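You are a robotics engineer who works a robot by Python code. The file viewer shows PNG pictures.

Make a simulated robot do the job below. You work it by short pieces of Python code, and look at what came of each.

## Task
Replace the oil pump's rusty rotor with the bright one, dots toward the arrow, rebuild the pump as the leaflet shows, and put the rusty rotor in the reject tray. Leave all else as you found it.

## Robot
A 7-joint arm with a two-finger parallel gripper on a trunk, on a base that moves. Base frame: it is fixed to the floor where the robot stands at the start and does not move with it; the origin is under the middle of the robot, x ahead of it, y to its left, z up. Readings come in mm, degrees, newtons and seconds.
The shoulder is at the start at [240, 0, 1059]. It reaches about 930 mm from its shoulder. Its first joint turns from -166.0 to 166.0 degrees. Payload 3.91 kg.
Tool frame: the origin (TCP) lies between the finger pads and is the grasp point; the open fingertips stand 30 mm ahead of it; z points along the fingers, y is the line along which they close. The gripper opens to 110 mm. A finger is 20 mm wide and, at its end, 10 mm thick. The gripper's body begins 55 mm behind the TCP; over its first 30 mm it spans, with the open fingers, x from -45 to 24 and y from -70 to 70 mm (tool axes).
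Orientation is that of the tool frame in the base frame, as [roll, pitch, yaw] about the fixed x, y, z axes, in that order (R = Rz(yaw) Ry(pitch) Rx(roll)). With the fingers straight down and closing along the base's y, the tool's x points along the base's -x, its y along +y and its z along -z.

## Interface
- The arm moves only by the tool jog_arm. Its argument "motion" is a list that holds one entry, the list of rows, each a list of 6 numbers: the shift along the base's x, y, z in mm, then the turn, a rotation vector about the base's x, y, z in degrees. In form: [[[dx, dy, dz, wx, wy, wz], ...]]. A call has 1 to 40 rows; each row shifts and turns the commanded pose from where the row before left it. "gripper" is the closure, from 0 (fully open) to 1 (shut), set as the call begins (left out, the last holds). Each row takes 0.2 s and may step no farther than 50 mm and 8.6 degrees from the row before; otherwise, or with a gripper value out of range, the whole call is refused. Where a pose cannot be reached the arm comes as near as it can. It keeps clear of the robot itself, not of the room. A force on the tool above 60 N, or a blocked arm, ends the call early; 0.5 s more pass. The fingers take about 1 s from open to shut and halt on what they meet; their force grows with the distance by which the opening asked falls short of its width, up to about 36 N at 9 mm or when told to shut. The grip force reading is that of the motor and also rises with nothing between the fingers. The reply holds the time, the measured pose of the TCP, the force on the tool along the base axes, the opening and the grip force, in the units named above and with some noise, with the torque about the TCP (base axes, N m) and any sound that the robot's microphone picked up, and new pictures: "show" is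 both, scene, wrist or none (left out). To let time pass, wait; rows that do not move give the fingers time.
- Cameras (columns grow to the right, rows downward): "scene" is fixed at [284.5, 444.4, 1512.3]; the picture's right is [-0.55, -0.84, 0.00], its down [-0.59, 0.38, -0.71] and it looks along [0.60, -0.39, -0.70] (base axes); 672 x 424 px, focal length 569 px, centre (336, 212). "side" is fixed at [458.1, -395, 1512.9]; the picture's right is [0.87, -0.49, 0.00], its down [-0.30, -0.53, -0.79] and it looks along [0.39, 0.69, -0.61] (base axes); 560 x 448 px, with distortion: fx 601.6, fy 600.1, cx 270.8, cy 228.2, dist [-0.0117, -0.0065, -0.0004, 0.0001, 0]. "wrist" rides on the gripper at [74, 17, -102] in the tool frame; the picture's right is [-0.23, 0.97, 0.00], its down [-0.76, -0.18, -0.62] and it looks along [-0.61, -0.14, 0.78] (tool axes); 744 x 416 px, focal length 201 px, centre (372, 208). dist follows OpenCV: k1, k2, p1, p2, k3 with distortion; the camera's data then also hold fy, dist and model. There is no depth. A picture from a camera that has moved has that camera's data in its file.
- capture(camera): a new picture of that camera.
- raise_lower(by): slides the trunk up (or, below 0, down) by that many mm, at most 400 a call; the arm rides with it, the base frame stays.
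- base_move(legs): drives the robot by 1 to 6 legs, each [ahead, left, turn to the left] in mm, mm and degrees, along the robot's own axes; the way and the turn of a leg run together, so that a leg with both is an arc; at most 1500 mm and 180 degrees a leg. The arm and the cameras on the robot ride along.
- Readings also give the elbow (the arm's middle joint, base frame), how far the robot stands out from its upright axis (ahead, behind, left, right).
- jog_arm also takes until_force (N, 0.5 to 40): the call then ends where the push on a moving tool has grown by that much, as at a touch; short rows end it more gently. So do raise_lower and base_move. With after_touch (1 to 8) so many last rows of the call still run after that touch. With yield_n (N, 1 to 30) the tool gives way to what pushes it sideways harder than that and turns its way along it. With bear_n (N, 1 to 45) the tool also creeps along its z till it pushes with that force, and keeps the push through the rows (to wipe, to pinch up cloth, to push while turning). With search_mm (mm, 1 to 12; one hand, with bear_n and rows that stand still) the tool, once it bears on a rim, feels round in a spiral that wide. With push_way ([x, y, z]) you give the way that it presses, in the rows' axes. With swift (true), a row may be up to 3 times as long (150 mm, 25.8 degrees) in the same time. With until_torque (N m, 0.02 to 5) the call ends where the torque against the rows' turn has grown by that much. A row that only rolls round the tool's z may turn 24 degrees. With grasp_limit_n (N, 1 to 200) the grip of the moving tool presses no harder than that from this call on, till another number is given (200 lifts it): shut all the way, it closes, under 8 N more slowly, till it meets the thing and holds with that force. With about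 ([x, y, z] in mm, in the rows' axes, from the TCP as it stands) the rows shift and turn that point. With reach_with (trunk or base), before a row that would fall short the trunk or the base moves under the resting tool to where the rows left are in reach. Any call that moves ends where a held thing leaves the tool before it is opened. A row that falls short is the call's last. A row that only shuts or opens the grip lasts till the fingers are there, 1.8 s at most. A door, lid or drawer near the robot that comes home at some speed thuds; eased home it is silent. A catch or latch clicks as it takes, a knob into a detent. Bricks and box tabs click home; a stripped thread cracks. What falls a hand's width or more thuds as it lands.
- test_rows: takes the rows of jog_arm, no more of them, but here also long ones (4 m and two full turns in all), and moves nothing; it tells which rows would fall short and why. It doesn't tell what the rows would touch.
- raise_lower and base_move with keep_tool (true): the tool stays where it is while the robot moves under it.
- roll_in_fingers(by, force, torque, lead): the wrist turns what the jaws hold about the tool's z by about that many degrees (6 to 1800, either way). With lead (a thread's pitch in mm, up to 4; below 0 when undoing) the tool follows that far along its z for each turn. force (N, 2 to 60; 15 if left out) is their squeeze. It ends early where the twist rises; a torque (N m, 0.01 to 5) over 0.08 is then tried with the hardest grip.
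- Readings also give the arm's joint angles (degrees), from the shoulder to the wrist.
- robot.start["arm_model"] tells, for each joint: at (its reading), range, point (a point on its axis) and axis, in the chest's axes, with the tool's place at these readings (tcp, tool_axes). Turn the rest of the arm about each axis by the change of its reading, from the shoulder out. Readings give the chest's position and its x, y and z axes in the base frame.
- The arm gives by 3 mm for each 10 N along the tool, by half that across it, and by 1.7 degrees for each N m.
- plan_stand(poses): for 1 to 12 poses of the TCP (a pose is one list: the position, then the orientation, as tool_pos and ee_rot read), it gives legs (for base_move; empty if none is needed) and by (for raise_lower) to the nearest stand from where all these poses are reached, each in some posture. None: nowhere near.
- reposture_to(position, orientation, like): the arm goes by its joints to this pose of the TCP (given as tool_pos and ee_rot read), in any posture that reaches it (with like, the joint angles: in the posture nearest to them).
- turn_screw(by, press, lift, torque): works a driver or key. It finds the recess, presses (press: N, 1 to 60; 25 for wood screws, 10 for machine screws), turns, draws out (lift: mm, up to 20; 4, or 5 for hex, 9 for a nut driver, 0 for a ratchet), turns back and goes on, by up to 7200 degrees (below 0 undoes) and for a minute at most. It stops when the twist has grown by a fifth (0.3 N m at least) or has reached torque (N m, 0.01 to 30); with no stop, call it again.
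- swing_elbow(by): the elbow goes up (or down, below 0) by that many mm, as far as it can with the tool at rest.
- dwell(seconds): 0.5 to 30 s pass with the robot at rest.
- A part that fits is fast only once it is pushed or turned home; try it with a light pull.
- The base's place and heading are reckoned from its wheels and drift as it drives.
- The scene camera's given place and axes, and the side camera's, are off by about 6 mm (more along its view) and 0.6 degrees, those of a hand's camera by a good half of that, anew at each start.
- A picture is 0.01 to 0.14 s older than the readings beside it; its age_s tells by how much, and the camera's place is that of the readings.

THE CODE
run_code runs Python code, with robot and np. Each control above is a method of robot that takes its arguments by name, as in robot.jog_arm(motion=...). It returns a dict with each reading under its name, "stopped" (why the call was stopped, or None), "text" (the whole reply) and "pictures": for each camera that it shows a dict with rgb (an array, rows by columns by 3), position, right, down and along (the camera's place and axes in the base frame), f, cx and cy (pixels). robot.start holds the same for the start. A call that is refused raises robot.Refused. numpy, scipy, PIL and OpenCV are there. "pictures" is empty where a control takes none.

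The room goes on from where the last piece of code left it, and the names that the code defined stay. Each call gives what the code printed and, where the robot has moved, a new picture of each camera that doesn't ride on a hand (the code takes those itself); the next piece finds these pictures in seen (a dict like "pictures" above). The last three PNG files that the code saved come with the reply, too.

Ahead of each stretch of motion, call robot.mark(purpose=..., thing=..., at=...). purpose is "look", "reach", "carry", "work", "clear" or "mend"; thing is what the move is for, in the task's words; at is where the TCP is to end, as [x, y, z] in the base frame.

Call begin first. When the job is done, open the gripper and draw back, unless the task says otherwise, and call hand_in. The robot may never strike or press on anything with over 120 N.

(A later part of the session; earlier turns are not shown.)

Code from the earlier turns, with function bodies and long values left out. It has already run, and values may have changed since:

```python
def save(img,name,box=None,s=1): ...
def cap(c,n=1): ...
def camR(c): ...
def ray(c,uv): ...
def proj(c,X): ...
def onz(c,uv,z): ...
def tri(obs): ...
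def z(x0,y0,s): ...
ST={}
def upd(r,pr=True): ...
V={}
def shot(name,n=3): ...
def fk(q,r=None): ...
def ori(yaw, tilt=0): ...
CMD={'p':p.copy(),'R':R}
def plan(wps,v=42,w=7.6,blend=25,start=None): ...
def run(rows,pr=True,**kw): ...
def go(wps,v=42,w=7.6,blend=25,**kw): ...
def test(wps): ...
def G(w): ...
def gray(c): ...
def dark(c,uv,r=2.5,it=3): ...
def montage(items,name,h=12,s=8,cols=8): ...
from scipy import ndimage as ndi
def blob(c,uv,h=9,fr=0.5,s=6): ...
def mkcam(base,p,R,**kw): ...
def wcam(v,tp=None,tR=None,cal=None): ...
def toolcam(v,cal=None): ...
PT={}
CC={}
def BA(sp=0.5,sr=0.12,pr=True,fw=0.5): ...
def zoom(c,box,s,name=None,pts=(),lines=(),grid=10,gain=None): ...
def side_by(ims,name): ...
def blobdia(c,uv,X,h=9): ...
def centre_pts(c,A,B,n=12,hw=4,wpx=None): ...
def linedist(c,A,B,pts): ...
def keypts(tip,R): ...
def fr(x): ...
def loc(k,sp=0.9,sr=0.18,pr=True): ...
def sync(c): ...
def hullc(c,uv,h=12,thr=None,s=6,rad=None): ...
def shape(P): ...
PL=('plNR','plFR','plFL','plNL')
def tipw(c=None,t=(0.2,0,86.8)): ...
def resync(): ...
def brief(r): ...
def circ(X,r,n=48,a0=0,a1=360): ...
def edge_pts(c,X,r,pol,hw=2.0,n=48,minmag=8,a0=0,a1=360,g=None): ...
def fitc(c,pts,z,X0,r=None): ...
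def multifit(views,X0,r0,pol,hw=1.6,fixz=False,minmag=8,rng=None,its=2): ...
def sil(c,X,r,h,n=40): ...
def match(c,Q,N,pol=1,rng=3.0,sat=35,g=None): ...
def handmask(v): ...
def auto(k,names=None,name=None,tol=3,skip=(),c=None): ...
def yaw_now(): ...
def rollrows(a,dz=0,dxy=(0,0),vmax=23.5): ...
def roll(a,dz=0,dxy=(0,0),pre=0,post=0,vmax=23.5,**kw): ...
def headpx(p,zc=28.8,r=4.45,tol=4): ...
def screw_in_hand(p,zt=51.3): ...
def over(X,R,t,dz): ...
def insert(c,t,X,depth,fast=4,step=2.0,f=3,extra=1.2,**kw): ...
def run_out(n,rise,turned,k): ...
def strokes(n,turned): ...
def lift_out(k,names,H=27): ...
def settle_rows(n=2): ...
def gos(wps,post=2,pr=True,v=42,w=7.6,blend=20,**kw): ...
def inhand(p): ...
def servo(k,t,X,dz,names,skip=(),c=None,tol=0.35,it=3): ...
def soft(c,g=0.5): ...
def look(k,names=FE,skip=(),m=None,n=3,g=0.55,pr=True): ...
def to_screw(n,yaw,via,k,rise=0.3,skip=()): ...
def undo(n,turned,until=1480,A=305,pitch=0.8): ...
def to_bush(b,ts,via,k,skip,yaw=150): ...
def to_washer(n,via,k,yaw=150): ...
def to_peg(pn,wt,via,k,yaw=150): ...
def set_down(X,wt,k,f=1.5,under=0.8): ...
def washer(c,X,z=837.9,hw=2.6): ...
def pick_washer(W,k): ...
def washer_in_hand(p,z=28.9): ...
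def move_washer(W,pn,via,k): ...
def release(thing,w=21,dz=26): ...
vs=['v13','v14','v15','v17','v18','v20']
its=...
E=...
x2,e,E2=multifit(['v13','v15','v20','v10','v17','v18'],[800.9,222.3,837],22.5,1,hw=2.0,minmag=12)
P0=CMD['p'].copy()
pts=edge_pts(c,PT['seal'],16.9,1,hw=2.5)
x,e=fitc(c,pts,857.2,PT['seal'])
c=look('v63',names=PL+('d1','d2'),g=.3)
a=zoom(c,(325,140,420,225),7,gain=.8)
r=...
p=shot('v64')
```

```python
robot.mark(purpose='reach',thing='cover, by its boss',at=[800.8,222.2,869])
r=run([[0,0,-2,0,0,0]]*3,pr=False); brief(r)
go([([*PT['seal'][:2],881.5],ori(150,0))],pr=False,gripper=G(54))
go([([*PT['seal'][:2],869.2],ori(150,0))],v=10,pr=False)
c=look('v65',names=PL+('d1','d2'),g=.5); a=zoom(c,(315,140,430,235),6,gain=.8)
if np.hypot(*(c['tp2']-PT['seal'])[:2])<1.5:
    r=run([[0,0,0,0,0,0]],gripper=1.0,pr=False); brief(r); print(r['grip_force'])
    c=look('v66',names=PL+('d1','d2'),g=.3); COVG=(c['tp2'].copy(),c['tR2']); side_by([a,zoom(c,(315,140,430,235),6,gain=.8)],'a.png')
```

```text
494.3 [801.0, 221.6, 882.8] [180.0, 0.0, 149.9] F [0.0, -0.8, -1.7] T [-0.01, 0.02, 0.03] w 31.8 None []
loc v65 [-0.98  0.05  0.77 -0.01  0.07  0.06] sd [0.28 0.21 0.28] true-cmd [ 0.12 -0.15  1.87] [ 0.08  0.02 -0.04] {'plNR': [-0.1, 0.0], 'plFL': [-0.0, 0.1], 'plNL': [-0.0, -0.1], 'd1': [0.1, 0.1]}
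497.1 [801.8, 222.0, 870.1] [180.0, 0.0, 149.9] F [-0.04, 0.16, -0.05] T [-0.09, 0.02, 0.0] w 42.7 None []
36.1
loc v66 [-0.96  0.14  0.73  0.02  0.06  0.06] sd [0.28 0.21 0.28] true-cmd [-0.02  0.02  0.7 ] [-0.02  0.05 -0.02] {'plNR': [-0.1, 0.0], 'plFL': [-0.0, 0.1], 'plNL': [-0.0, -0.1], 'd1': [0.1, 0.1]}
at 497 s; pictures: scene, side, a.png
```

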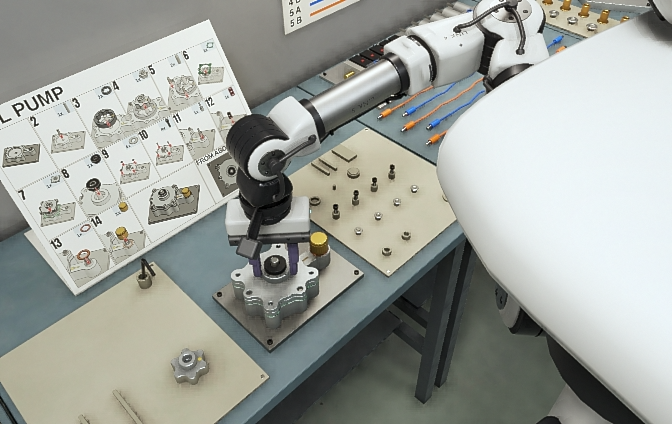

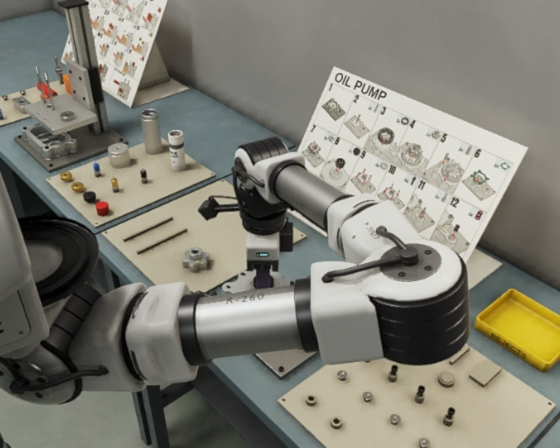

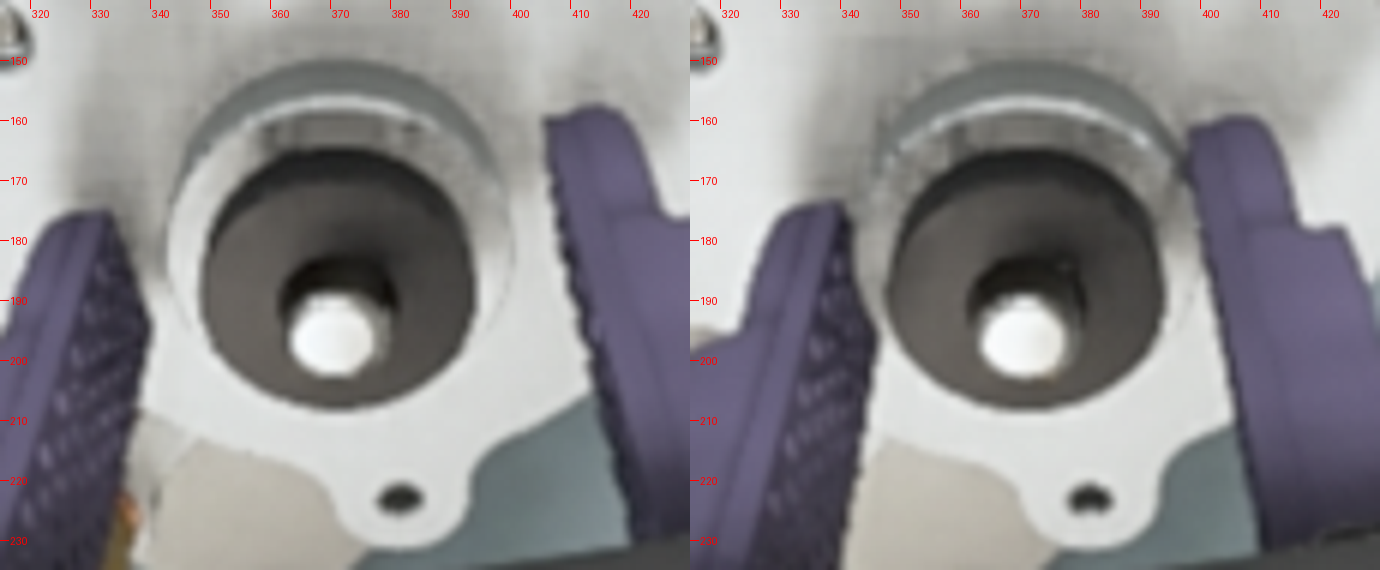

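```python
COV_HOME=V['v66']
robot.mark(purpose='carry',thing='cover to the left mat',at=[835,490,835])
r=run([[0,0,2,0,0,0],[0,0,3,0,0,0]]+[[0,0,5,0,0,0]]*10,until_force=12)
c=look('v67',names=PL+('d1','d2'),g=.4); save(c['rgb'],'a.png',None,2)
S1=cap('scene',6); zoom(S1,(205,200,355,345),8,'b.png')
```

```text
time_s: 499.9 | tool_pos: [800.9, 223.8, 925.0] | ee_rot: [180.0, 0.0, 149.9] | contact_force: [-0.1, 0.7, -3.5] | torque: [-0.03, 0.01, 0.0] | gripper_width: 42.7 | grip_force: 36.0 | joint angles: [41.0, 106.9, -84.4, 128.5, -73.3, 83.8, -62.7] | joints allow a turn about the tool's z of: [240.0, -110.0]
   cmd [800.85 222.13 925.34] read-cmd [ 0.05  1.67 -0.34] fk-cmd [-0.43 -0.57  1.63] rot [-0.03 -0.03 -0.07] [-0.03 -0.02  0.  ] STOP None
loc v67 [-0.05 -1.49  0.68 -0.02  0.01  0.02] sd [0.41 0.34 0.38] true-cmd [-0.    0.18  0.34] [-0.05 -0.02 -0.05] {'plNR': [-0.1, 0.1], 'plFL': [-0.0, 0.2], 'plNL': [-0.1, -0.1], 'd1': [0.2, 0.2], 'd2': [-0.0, -0.2]}
at 500 s; pictures: scene, side, a.png, b.png
```

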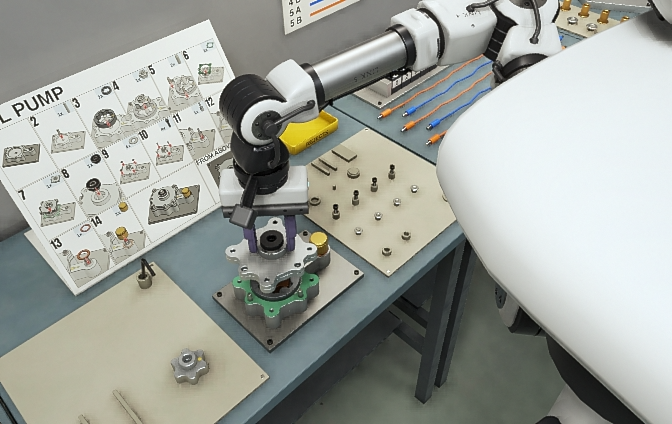

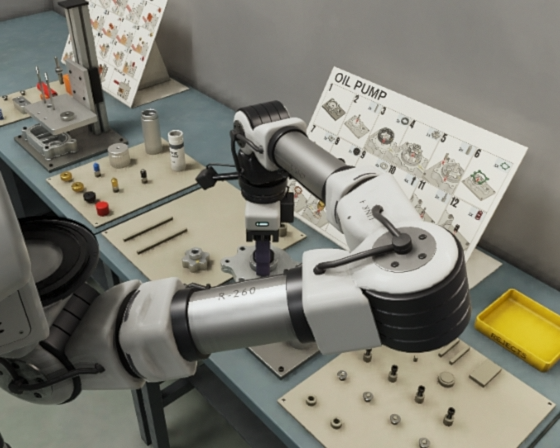

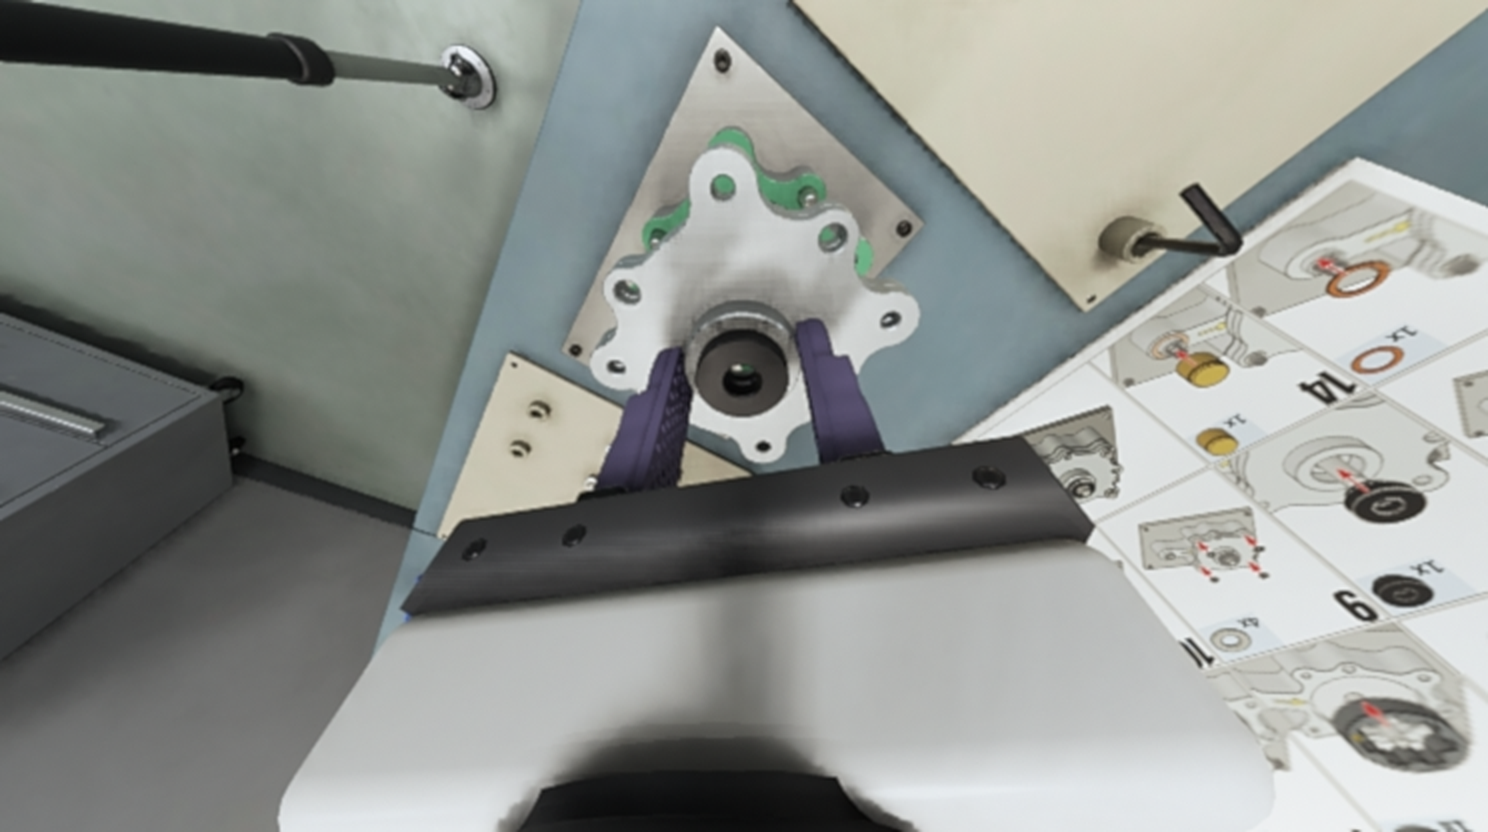

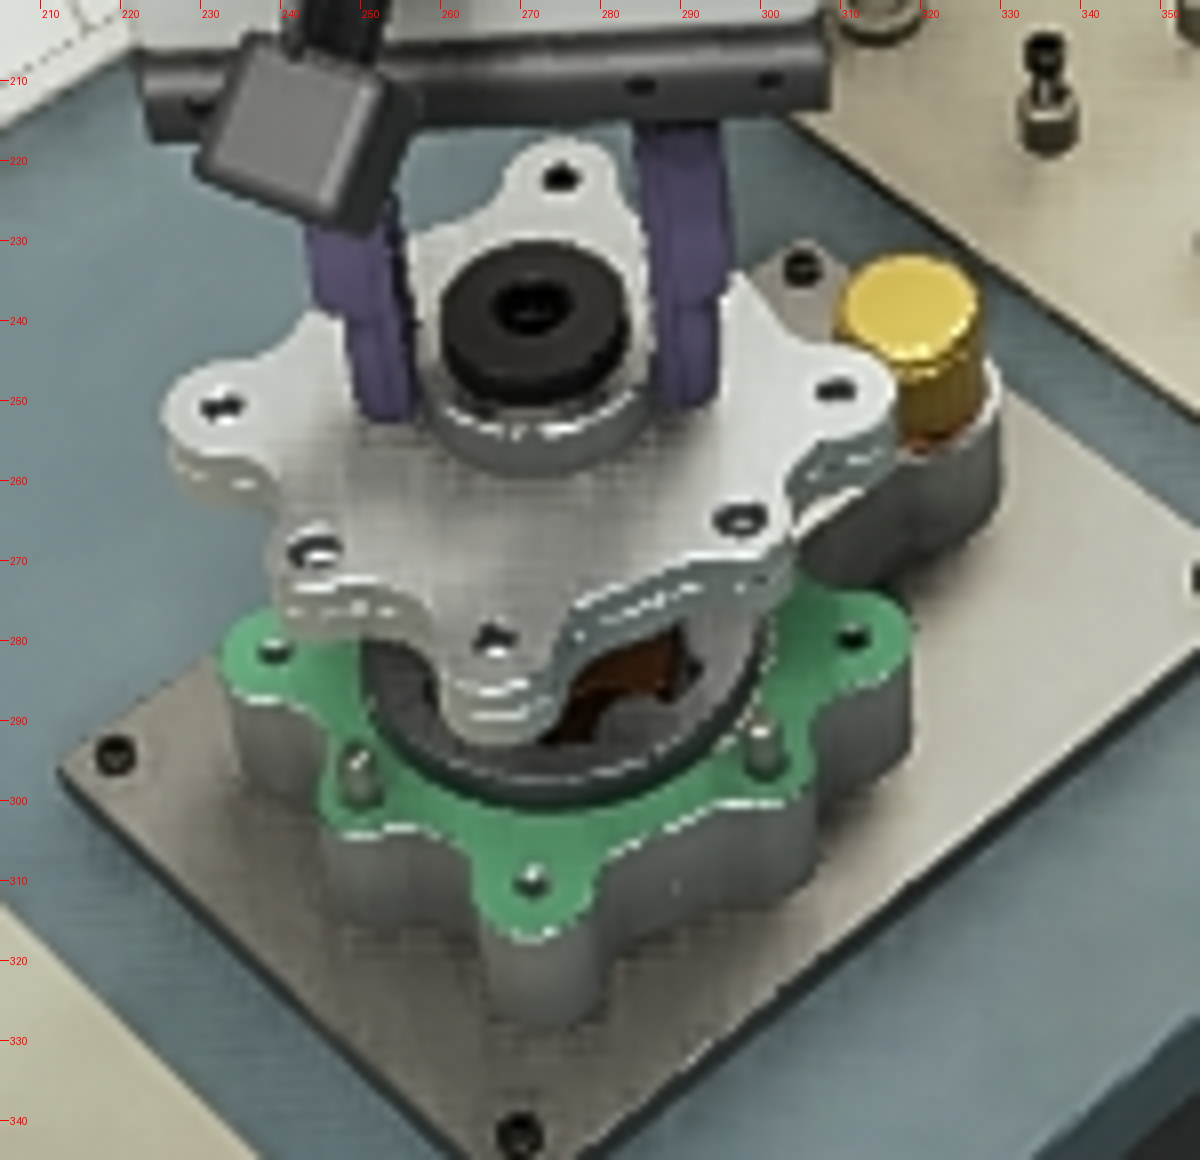

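```python
CP=np.array([860,503,0.])
robot.mark(purpose='carry',thing='cover to the left mat',at=[860,503,835])
go([([796,250,945],None),([800,400,945],None),([860,503,900],None),([860,503,846],None)],blend=30,v=38,pr=False); brief(ST['r'])
r=run([[0,0,-2,0,0,0]]*8,until_force=4.5)
p=shot('v68'); save(p['rgb'],'a.png',None,2)
S1=cap('scene',6); zoom(S1,(225,225,335,320),12,'b.png')
```

```text
502.5 [858.7, 502.6, 846.0] [180.0, 0.0, 149.9] F [0.3, -0.3, -2.4] T [0.01, -0.02, -0.02] w 42.7 None []
time_s: 504.5 | tool_pos: [859.1, 502.5, 836.0] | ee_rot: [180.0, 0.0, 149.9] | contact_force: [0.7, 0.6, -2.1] | torque: [-0.06, 0.02, 0.02] | gripper_width: 42.7 | grip_force: 35.9 | joint angles: [-8.0, 97.5, -101.4, 82.6, -81.0, 79.8, -61.1] | joints allow a turn about the tool's z of: [250.0, -110.0] | stopped in row 8: the force on the tool changed by as much as was asked; the commanded pose now lies on the row's line, as far along as the tool got
   cmd [860. 503. 830.] read-cmd [-0.9 -0.5  6. ] fk-cmd [-0.71 -0.44  5.5 ] rot [-0.01 -0.02 -0.05] [-0.04 -0.05  0.05] STOP stopped in row 8: the force on the tool changed by as much as was asked; the commanded pose now lies on the row's line, as far along as the tool got
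at 505 s; pictures: scene, side, a.png, b.png
```

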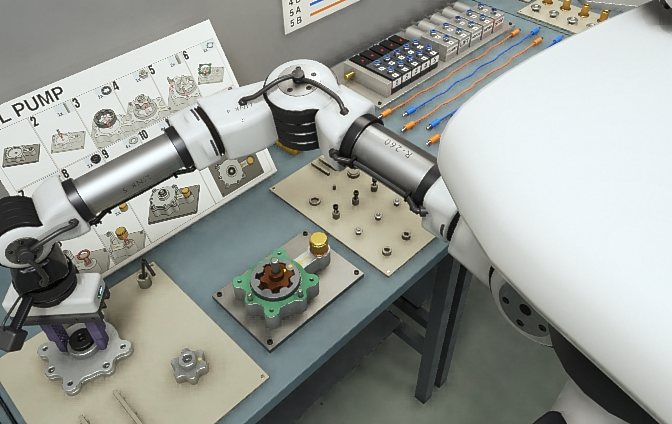

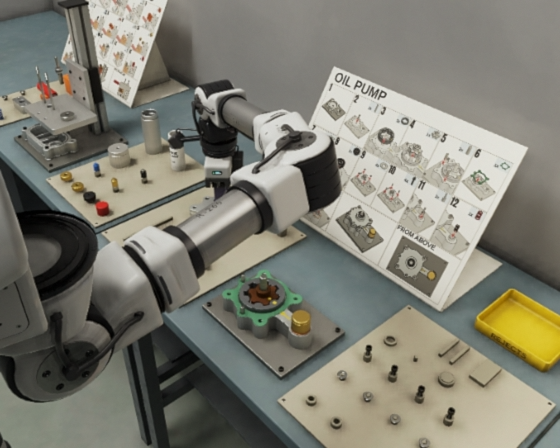

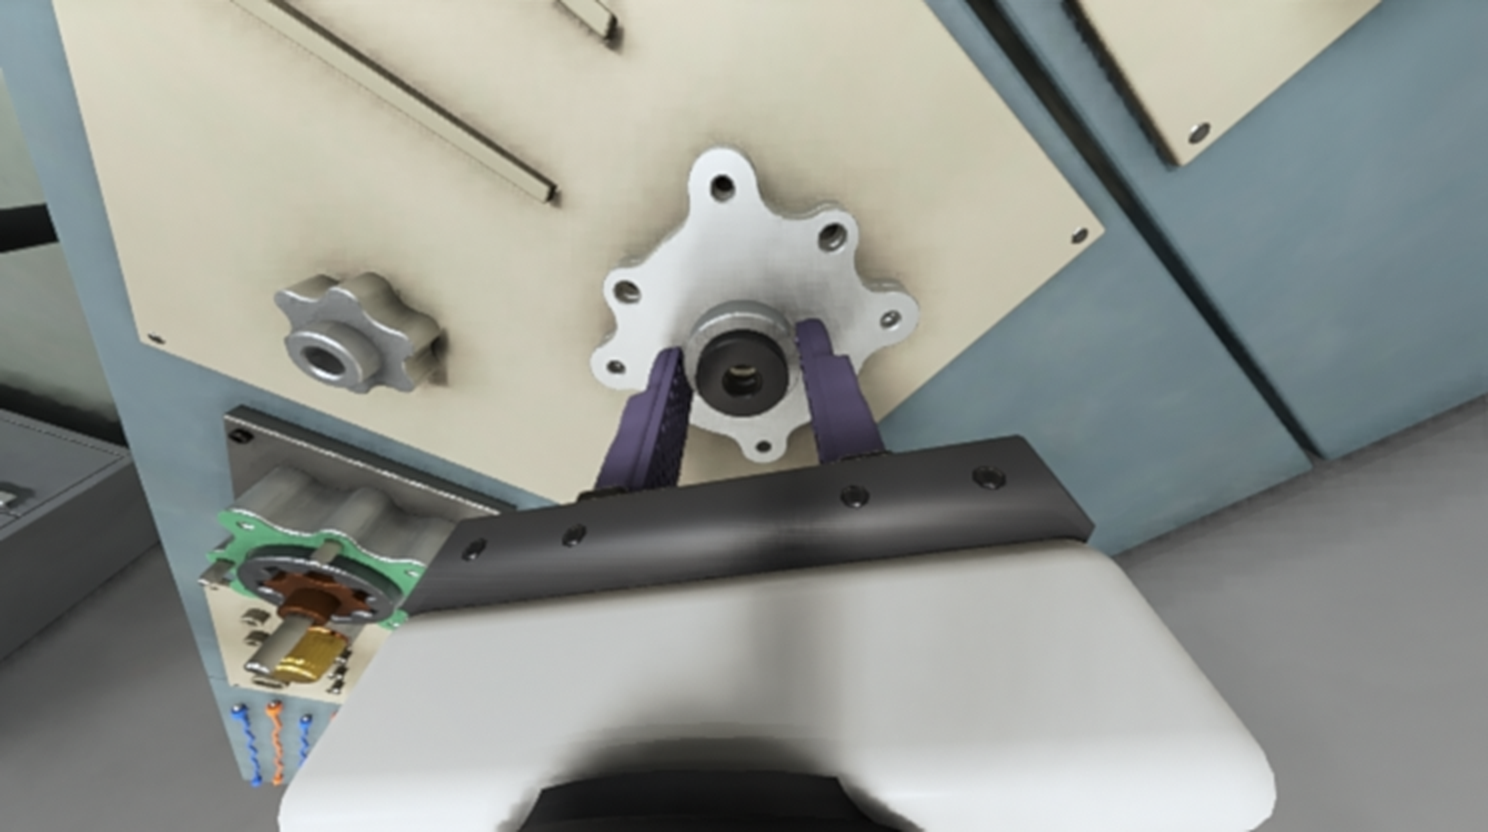

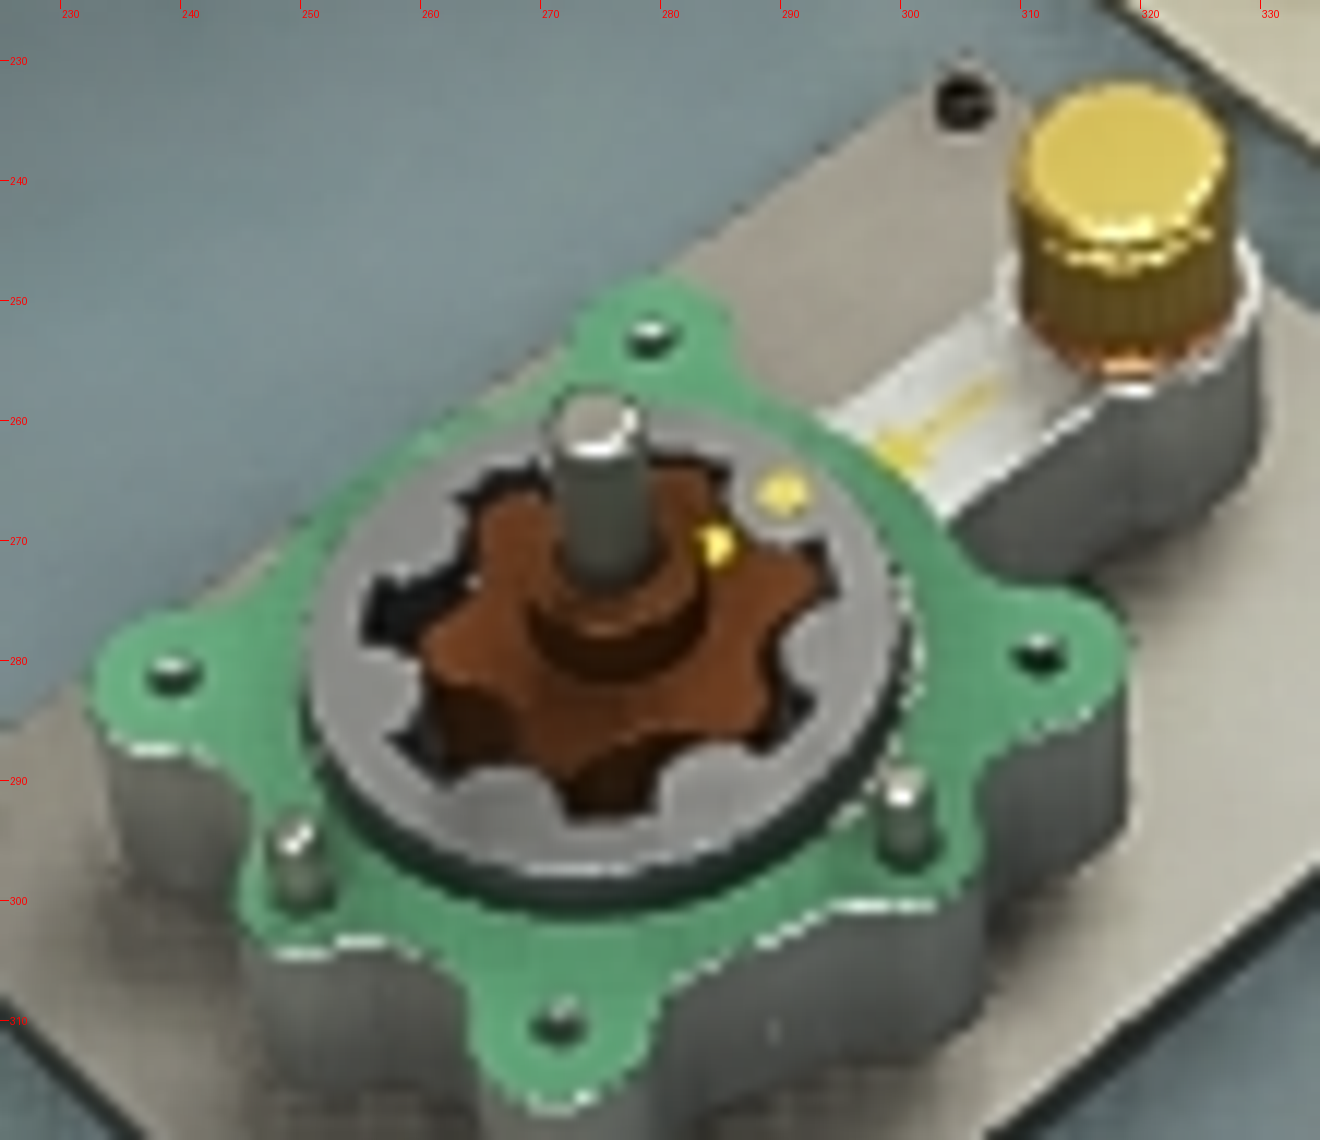

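```python
S_RUST=S1; D_RUST=cap('side',6)
CMD['p'][2]=ST['p'][2]
r=run([[0,0,-1.3,0,0,0],[0,0,0,0,0,0]],pr=False); brief(r)
COVPARK=(CMD['p'].copy(),CMD['R'],ST['p'].copy())
robot.mark(purpose='clear',thing='cover',at=[860,503,880])
run([[0,0,0,0,0,0]],gripper=G(56),pr=False)
p=shot('v69'); COVREL=p
P0=CMD['p'].copy()
robot.mark(purpose='reach',thing='rusty rotor',at=[800.8,222.2,858])
go([(P0+[0,0,45],None),([800,380,915],ori(125,0)),([800.8,235,912],ori(101.6,0)),([800.8,222.2,900],ori(101.6,0))],blend=20,pr=False,gripper=G(36))
c=look('v70',names=PL+('d1','d2'),g=.6,m='m.png'); save(c['rgb'],'a.png',None,2); zoom(c,(300,100,440,230),8,'b.png',gain=.8)
```

```text
505.0 [858.6, 502.8, 836.0] [180.0, 0.1, 149.9] F [0.9, -0.5, -1.0] T [0.02, -0.04, -0.03] w 42.7 None []
loc v70 [-0.48 -0.14 -0.23 -0.02  0.03 -0.07] sd [0.36 0.3  0.36] true-cmd [-2.58  1.46 -1.43] [-0.08 -0.19  0.33] {'plFR': [-0.1, 0.0], 'plFL': [-0.0, -0.0], 'plNL': [0.0, 0.0]}
at 508 s; pictures: scene, side, m.png, a.png, b.png
```

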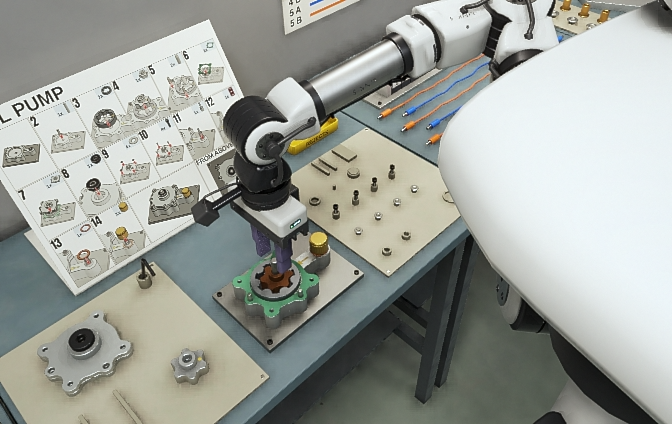

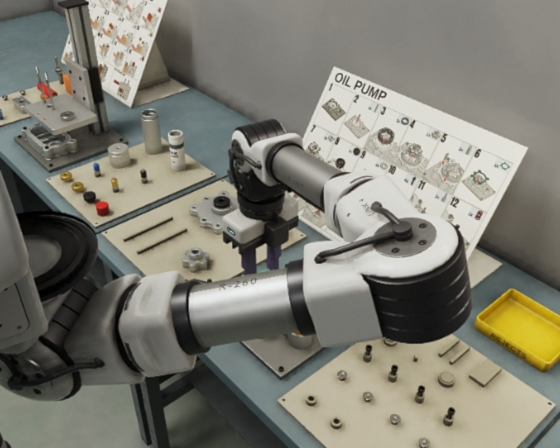

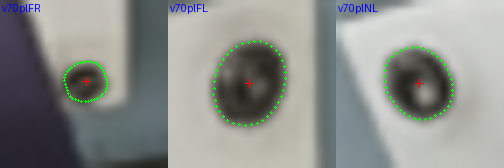

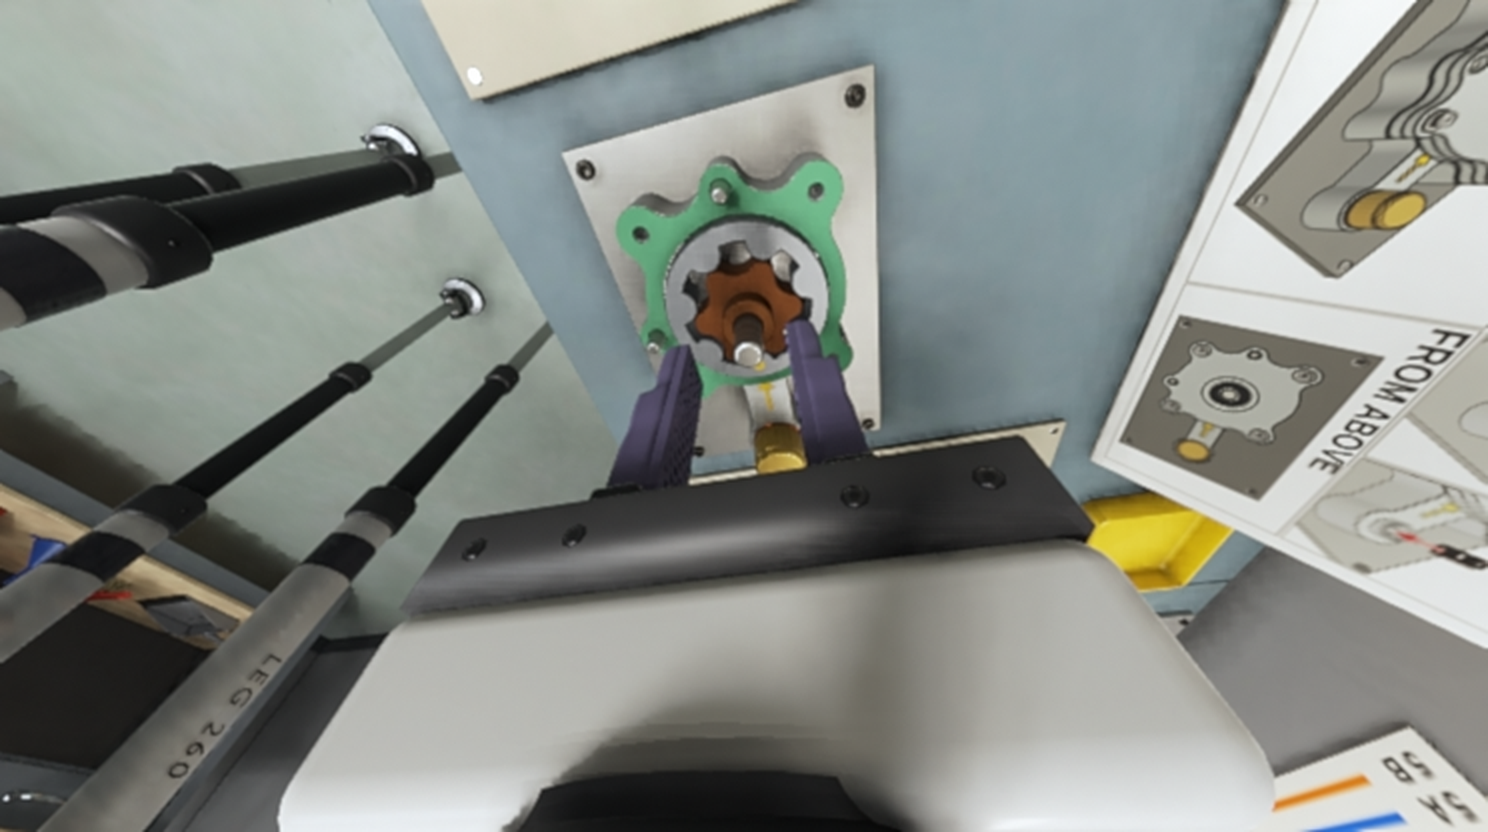

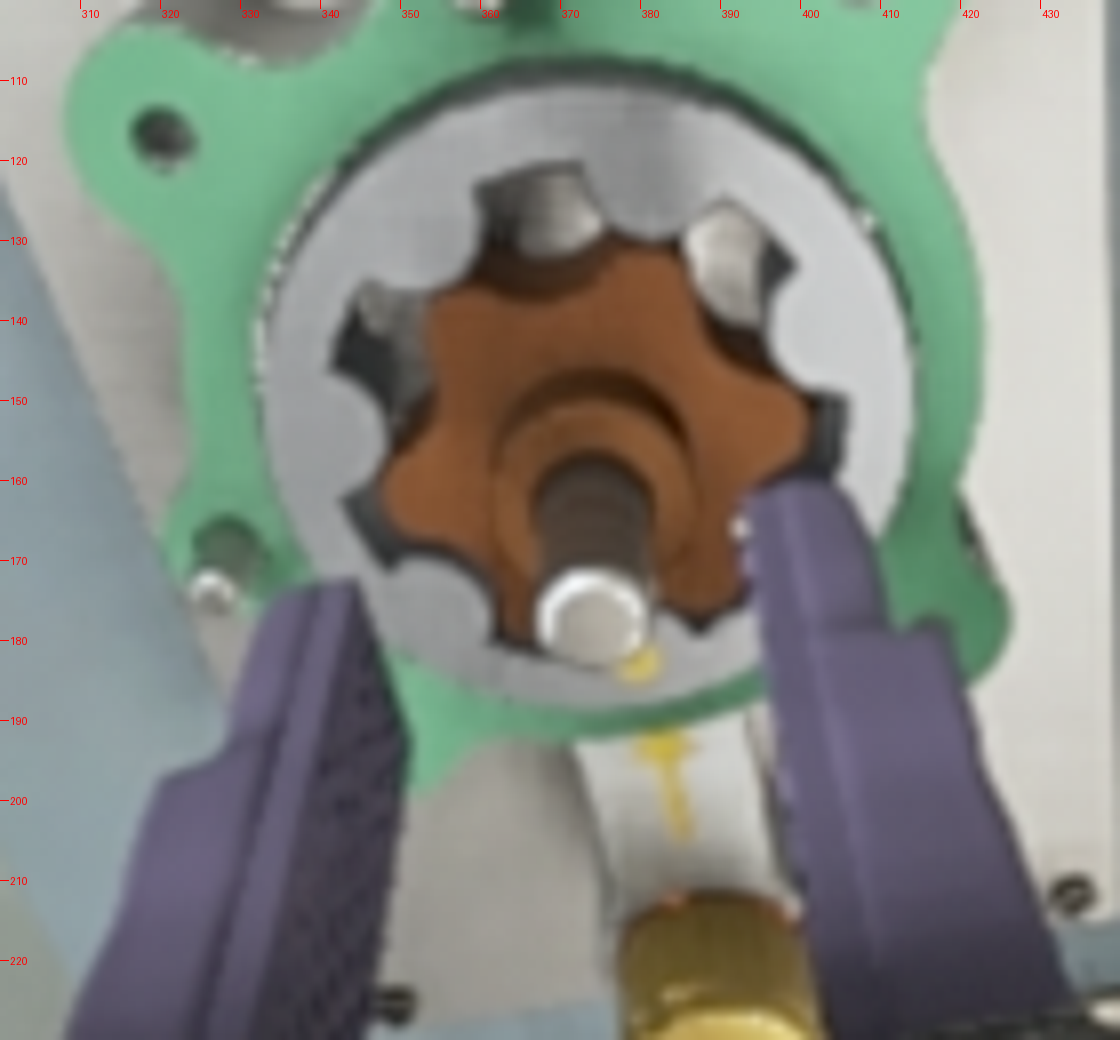

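```python
CC['Sr']=dict(CC['S'],rgb=S_RUST['rgb']); CC['Dr']=dict(CC['D'],rgb=D_RUST['rgb'])
c=CC['v70']
print('gasket holes',[ (n,tri([(c,blob(c,uv,h=9)),(CC['Sr'],suv)])) for n,uv,suv in [('A',(320.2,117.3),(271.3,310.3)),('B',(408,95),(239.5,281.2))]])
print('outer dot',tri([(c,(379.5,182.7)),(CC['Sr'],(290.2,266.0))]))
print('dowel1',tri([(c,(326.3,173.8)),(CC['Sr'],(300,290.3))]),'dowel2',tri([(c,(360,98.3)),(CC['Sr'],(249.6,294.6))]))
print('lobe L',tri([(c,(347.7,162)),(CC['Sr'],(288.6,285.5))]))
x,e,E=multifit(['v70','Sr','Dr'],[800.2,225.2,827.5],38,0,hw=1.6,minmag=12); print('outer',x,e); OUT=x
# rust outline
a=c['rgb'].astype(float); rs=a[...,0]-a[...,2]
for z_ in (826,828):
    ang=np.radians(np.arange(0,360,3)); rr=np.arange(13,32,.05); R_=[]
    for t in ang:
        P=proj(c,np.c_[800.8+rr*np.cos(t),222.2+rr*np.sin(t),np.full(len(rr),z_)]); v=ndi.map_coordinates(a[...,0]*(rs>25),[P[:,1]-.5,P[:,0]-.5],order=1)
        ok=np.where(v>50)[0]; R_.append(rr[ok[-1]] if len(ok) else np.nan)
    R_=np.array(R_); print(z_,np.round(R_[::2],1))
zoom(c,(325,105,425,195),11,'a.png',gain=.7,lines=[proj(c,circ(OUT[:3],OUT[3])),proj(c,circ([800.8,222.2,835.5],11)),proj(c,circ([800.8,222.2,827.5],11)),proj(c,circ([800.8,222.2,865.4],6))])
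zoom(CC['Sr'],(245,250,305,305),16,'b.png',gain=.7,lines=[proj(CC['Sr'],circ(X,r_)) for X,r_ in [(OUT[:3],OUT[3]),([800.8,222.2,835.5],11),([800.8,222.2,827.5],11),([800.8,222.2,865.4],6)]])
```

```text
gasket holes [('A', (array([754.65, 257.34, 821.47]), [0.0, 0.0])), ('B', (array([828.56, 272.29, 822.05]), [0.4, 0.4]))]
outer dot (array([805.97, 195.3 , 829.25]), [0.0, 0.0])
dowel1 (array([754.33, 208.33, 833.3 ]), [0.2, 0.2]) dowel2 (array([790.37, 272.92, 831.34]), [0.1, 0.1])
lobe L (array([775.42, 216.65, 827.31]), [1.0, 1.0])
outer [800.17 225.29 828.11  37.67] 0.2626579809497507
826 [25.2 26.  25.6 25.1 22.7 20.7 19.5 19.2 19.7 21.  23.3 25.  24.8 24.9 24.5 22.7 21.4 19.8 19.7 20.5 22.8 24.4 25.5 25.3 23.5 21.9 20.1 20.  20.
 21.5 23.7 25.3 26.8 26.4 25.4 22.8 21.2 20.4 20.1 20.7 24.2 26.2  nan  nan  nan  nan 32.  32.  29.4 22.4 25.2 25.9 26.2 23.7 21.5 20.2 18.9 19.3
 20.4 22.6]
828 [24.2 25.1 25.8 25.2 23.5 21.4 20.1 19.6 19.8 20.9 23.4 25.4 25.5 25.6 25.1 23.4 21.9 20.3 20.4 21.4 23.8 25.1 26.  25.5 23.3 21.  19.9 20.  20.5
 22.  23.9 25.9 25.9 25.6 23.8 21.  19.9 19.2 19.4 20.4 23.5 24.9  nan  nan  nan  nan 30.9 32.  29.2 20.5 22.9 24.8 25.2 24.5 21.3 20.  18.8 18.6
 19.4 21.5]
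at 508 s; pictures: a.png, b.png
```

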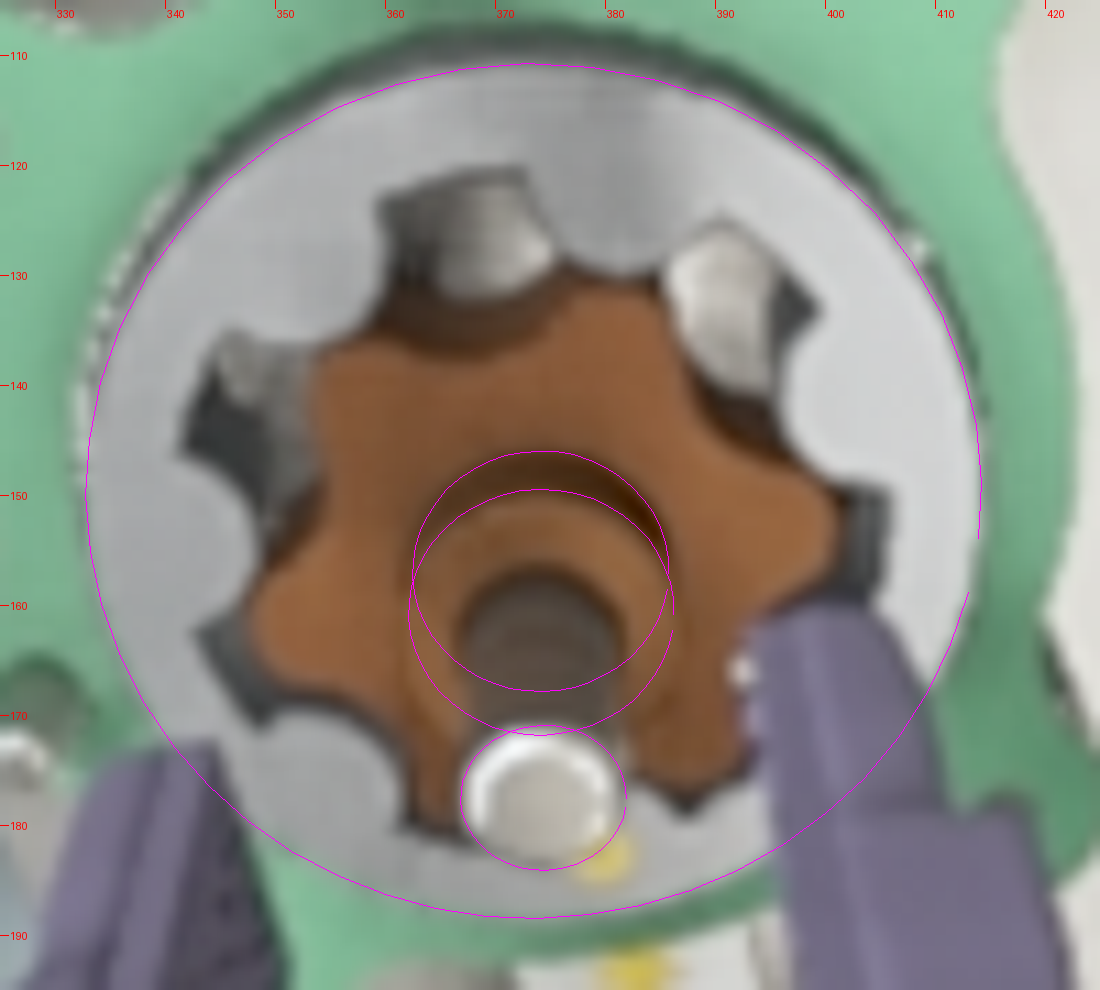

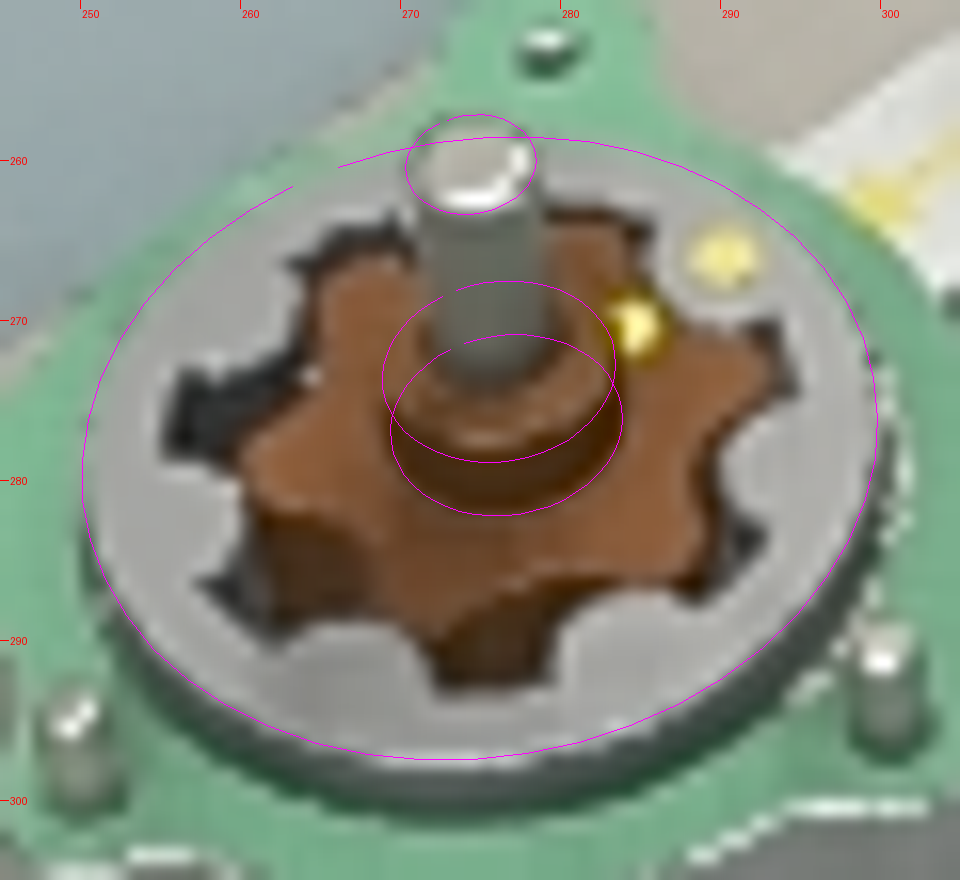

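```python
AX=np.array([800.8,222.2])
go([([*AX,875],ori(101.6,0)),([*AX,859.3],ori(101.6,0))],v=22,pr=False,gripper=G(31))
c=look('v71',names=PL+('d1','d2'),g=.5); a=zoom(c,(315,120,430,230),6,gain=.8)
if np.hypot(*(c['tp2'][:2]-AX))<1.3:
    r=run([[0,0,0,0,0,0]],gripper=1.0,grasp_limit_n=28,pr=False); brief(r); print(r['grip_force'])
    c=look('v72',names=PL+('d1','d2'),g=.3); ROTG=(c['tp2'].copy(),c['tR2'])
    robot.mark(purpose='carry',thing='rusty rotor to the reject tray',at=[1130,-20,832])
    r=run([[0,0,2,0,0,0],[0,0,3,0,0,0]]+[[0,0,5,0,0,0]]*12,until_force=10)
    c2=look('v73',names=PL+('d1','d2'),g=.4)
    side_by([a,zoom(c2,(315,100,430,210),6,gain=.8)],'a.png')
    S1=cap('scene',6); zoom(S1,(225,215,335,320),10,'b.png')
else: a.save('a.png')
```

```text
loc v71 [ 0.31 -0.11  0.17  0.   -0.02 -0.09] sd [0.29 0.23 0.4 ] true-cmd [ 0.61 -0.21  0.77] [-0.05 -0.23 -0.09] {'plFL': [0.0, 0.0], 'plNL': [-0.0, -0.0]}
510.2 [800.9, 222.0, 860.0] [179.8, 0.1, 101.6] F [-0.24, -0.11, -0.18] T [0.0, -0.03, -0.02] w 23.7 None []
24.6
loc v72 [ 0.25 -0.08  0.08  0.   -0.02 -0.09] sd [0.29 0.23 0.4 ] true-cmd [ 0.04 -0.17  0.39] [-0.03 -0.12 -0.04] {'plFL': [0.0, 0.0], 'plNL': [-0.0, -0.0]}
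time_s: 513.4 | tool_pos: [802.2, 221.6, 923.8] | ee_rot: [179.8, 0.0, 101.6] | contact_force: [-0.1, 0.3, -1.9] | torque: [0.02, 0.01, 0.0] | gripper_width: 23.7 | grip_force: 24.3 | joint angles: [41.2, 108.9, -86.6, 128.7, -73.2, 80.8, -14.9] | joints allow a turn about the tool's z of: [190.0, -160.0]
   cmd [801.12 222.05 924.8 ] read-cmd [ 1.08 -0.45 -1.  ] fk-cmd [ 0.5  -2.02 -1.1 ] rot [ 0.08 -0.04  0.06] [ 0.09  0.   -0.06] STOP None
loc v73 [-0.3  -0.32  0.5  -0.05  0.01 -0.09] sd [0.41 0.37 0.42] true-cmd [ 0.78 -0.77 -0.51] [ 0.02 -0.03 -0.03] {'plFR': [0.1, 0.1], 'plFL': [0.0, 0.1], 'plNL': [-0.1, -0.1]}
at 513 s; pictures: scene, side, a.png, b.png
```

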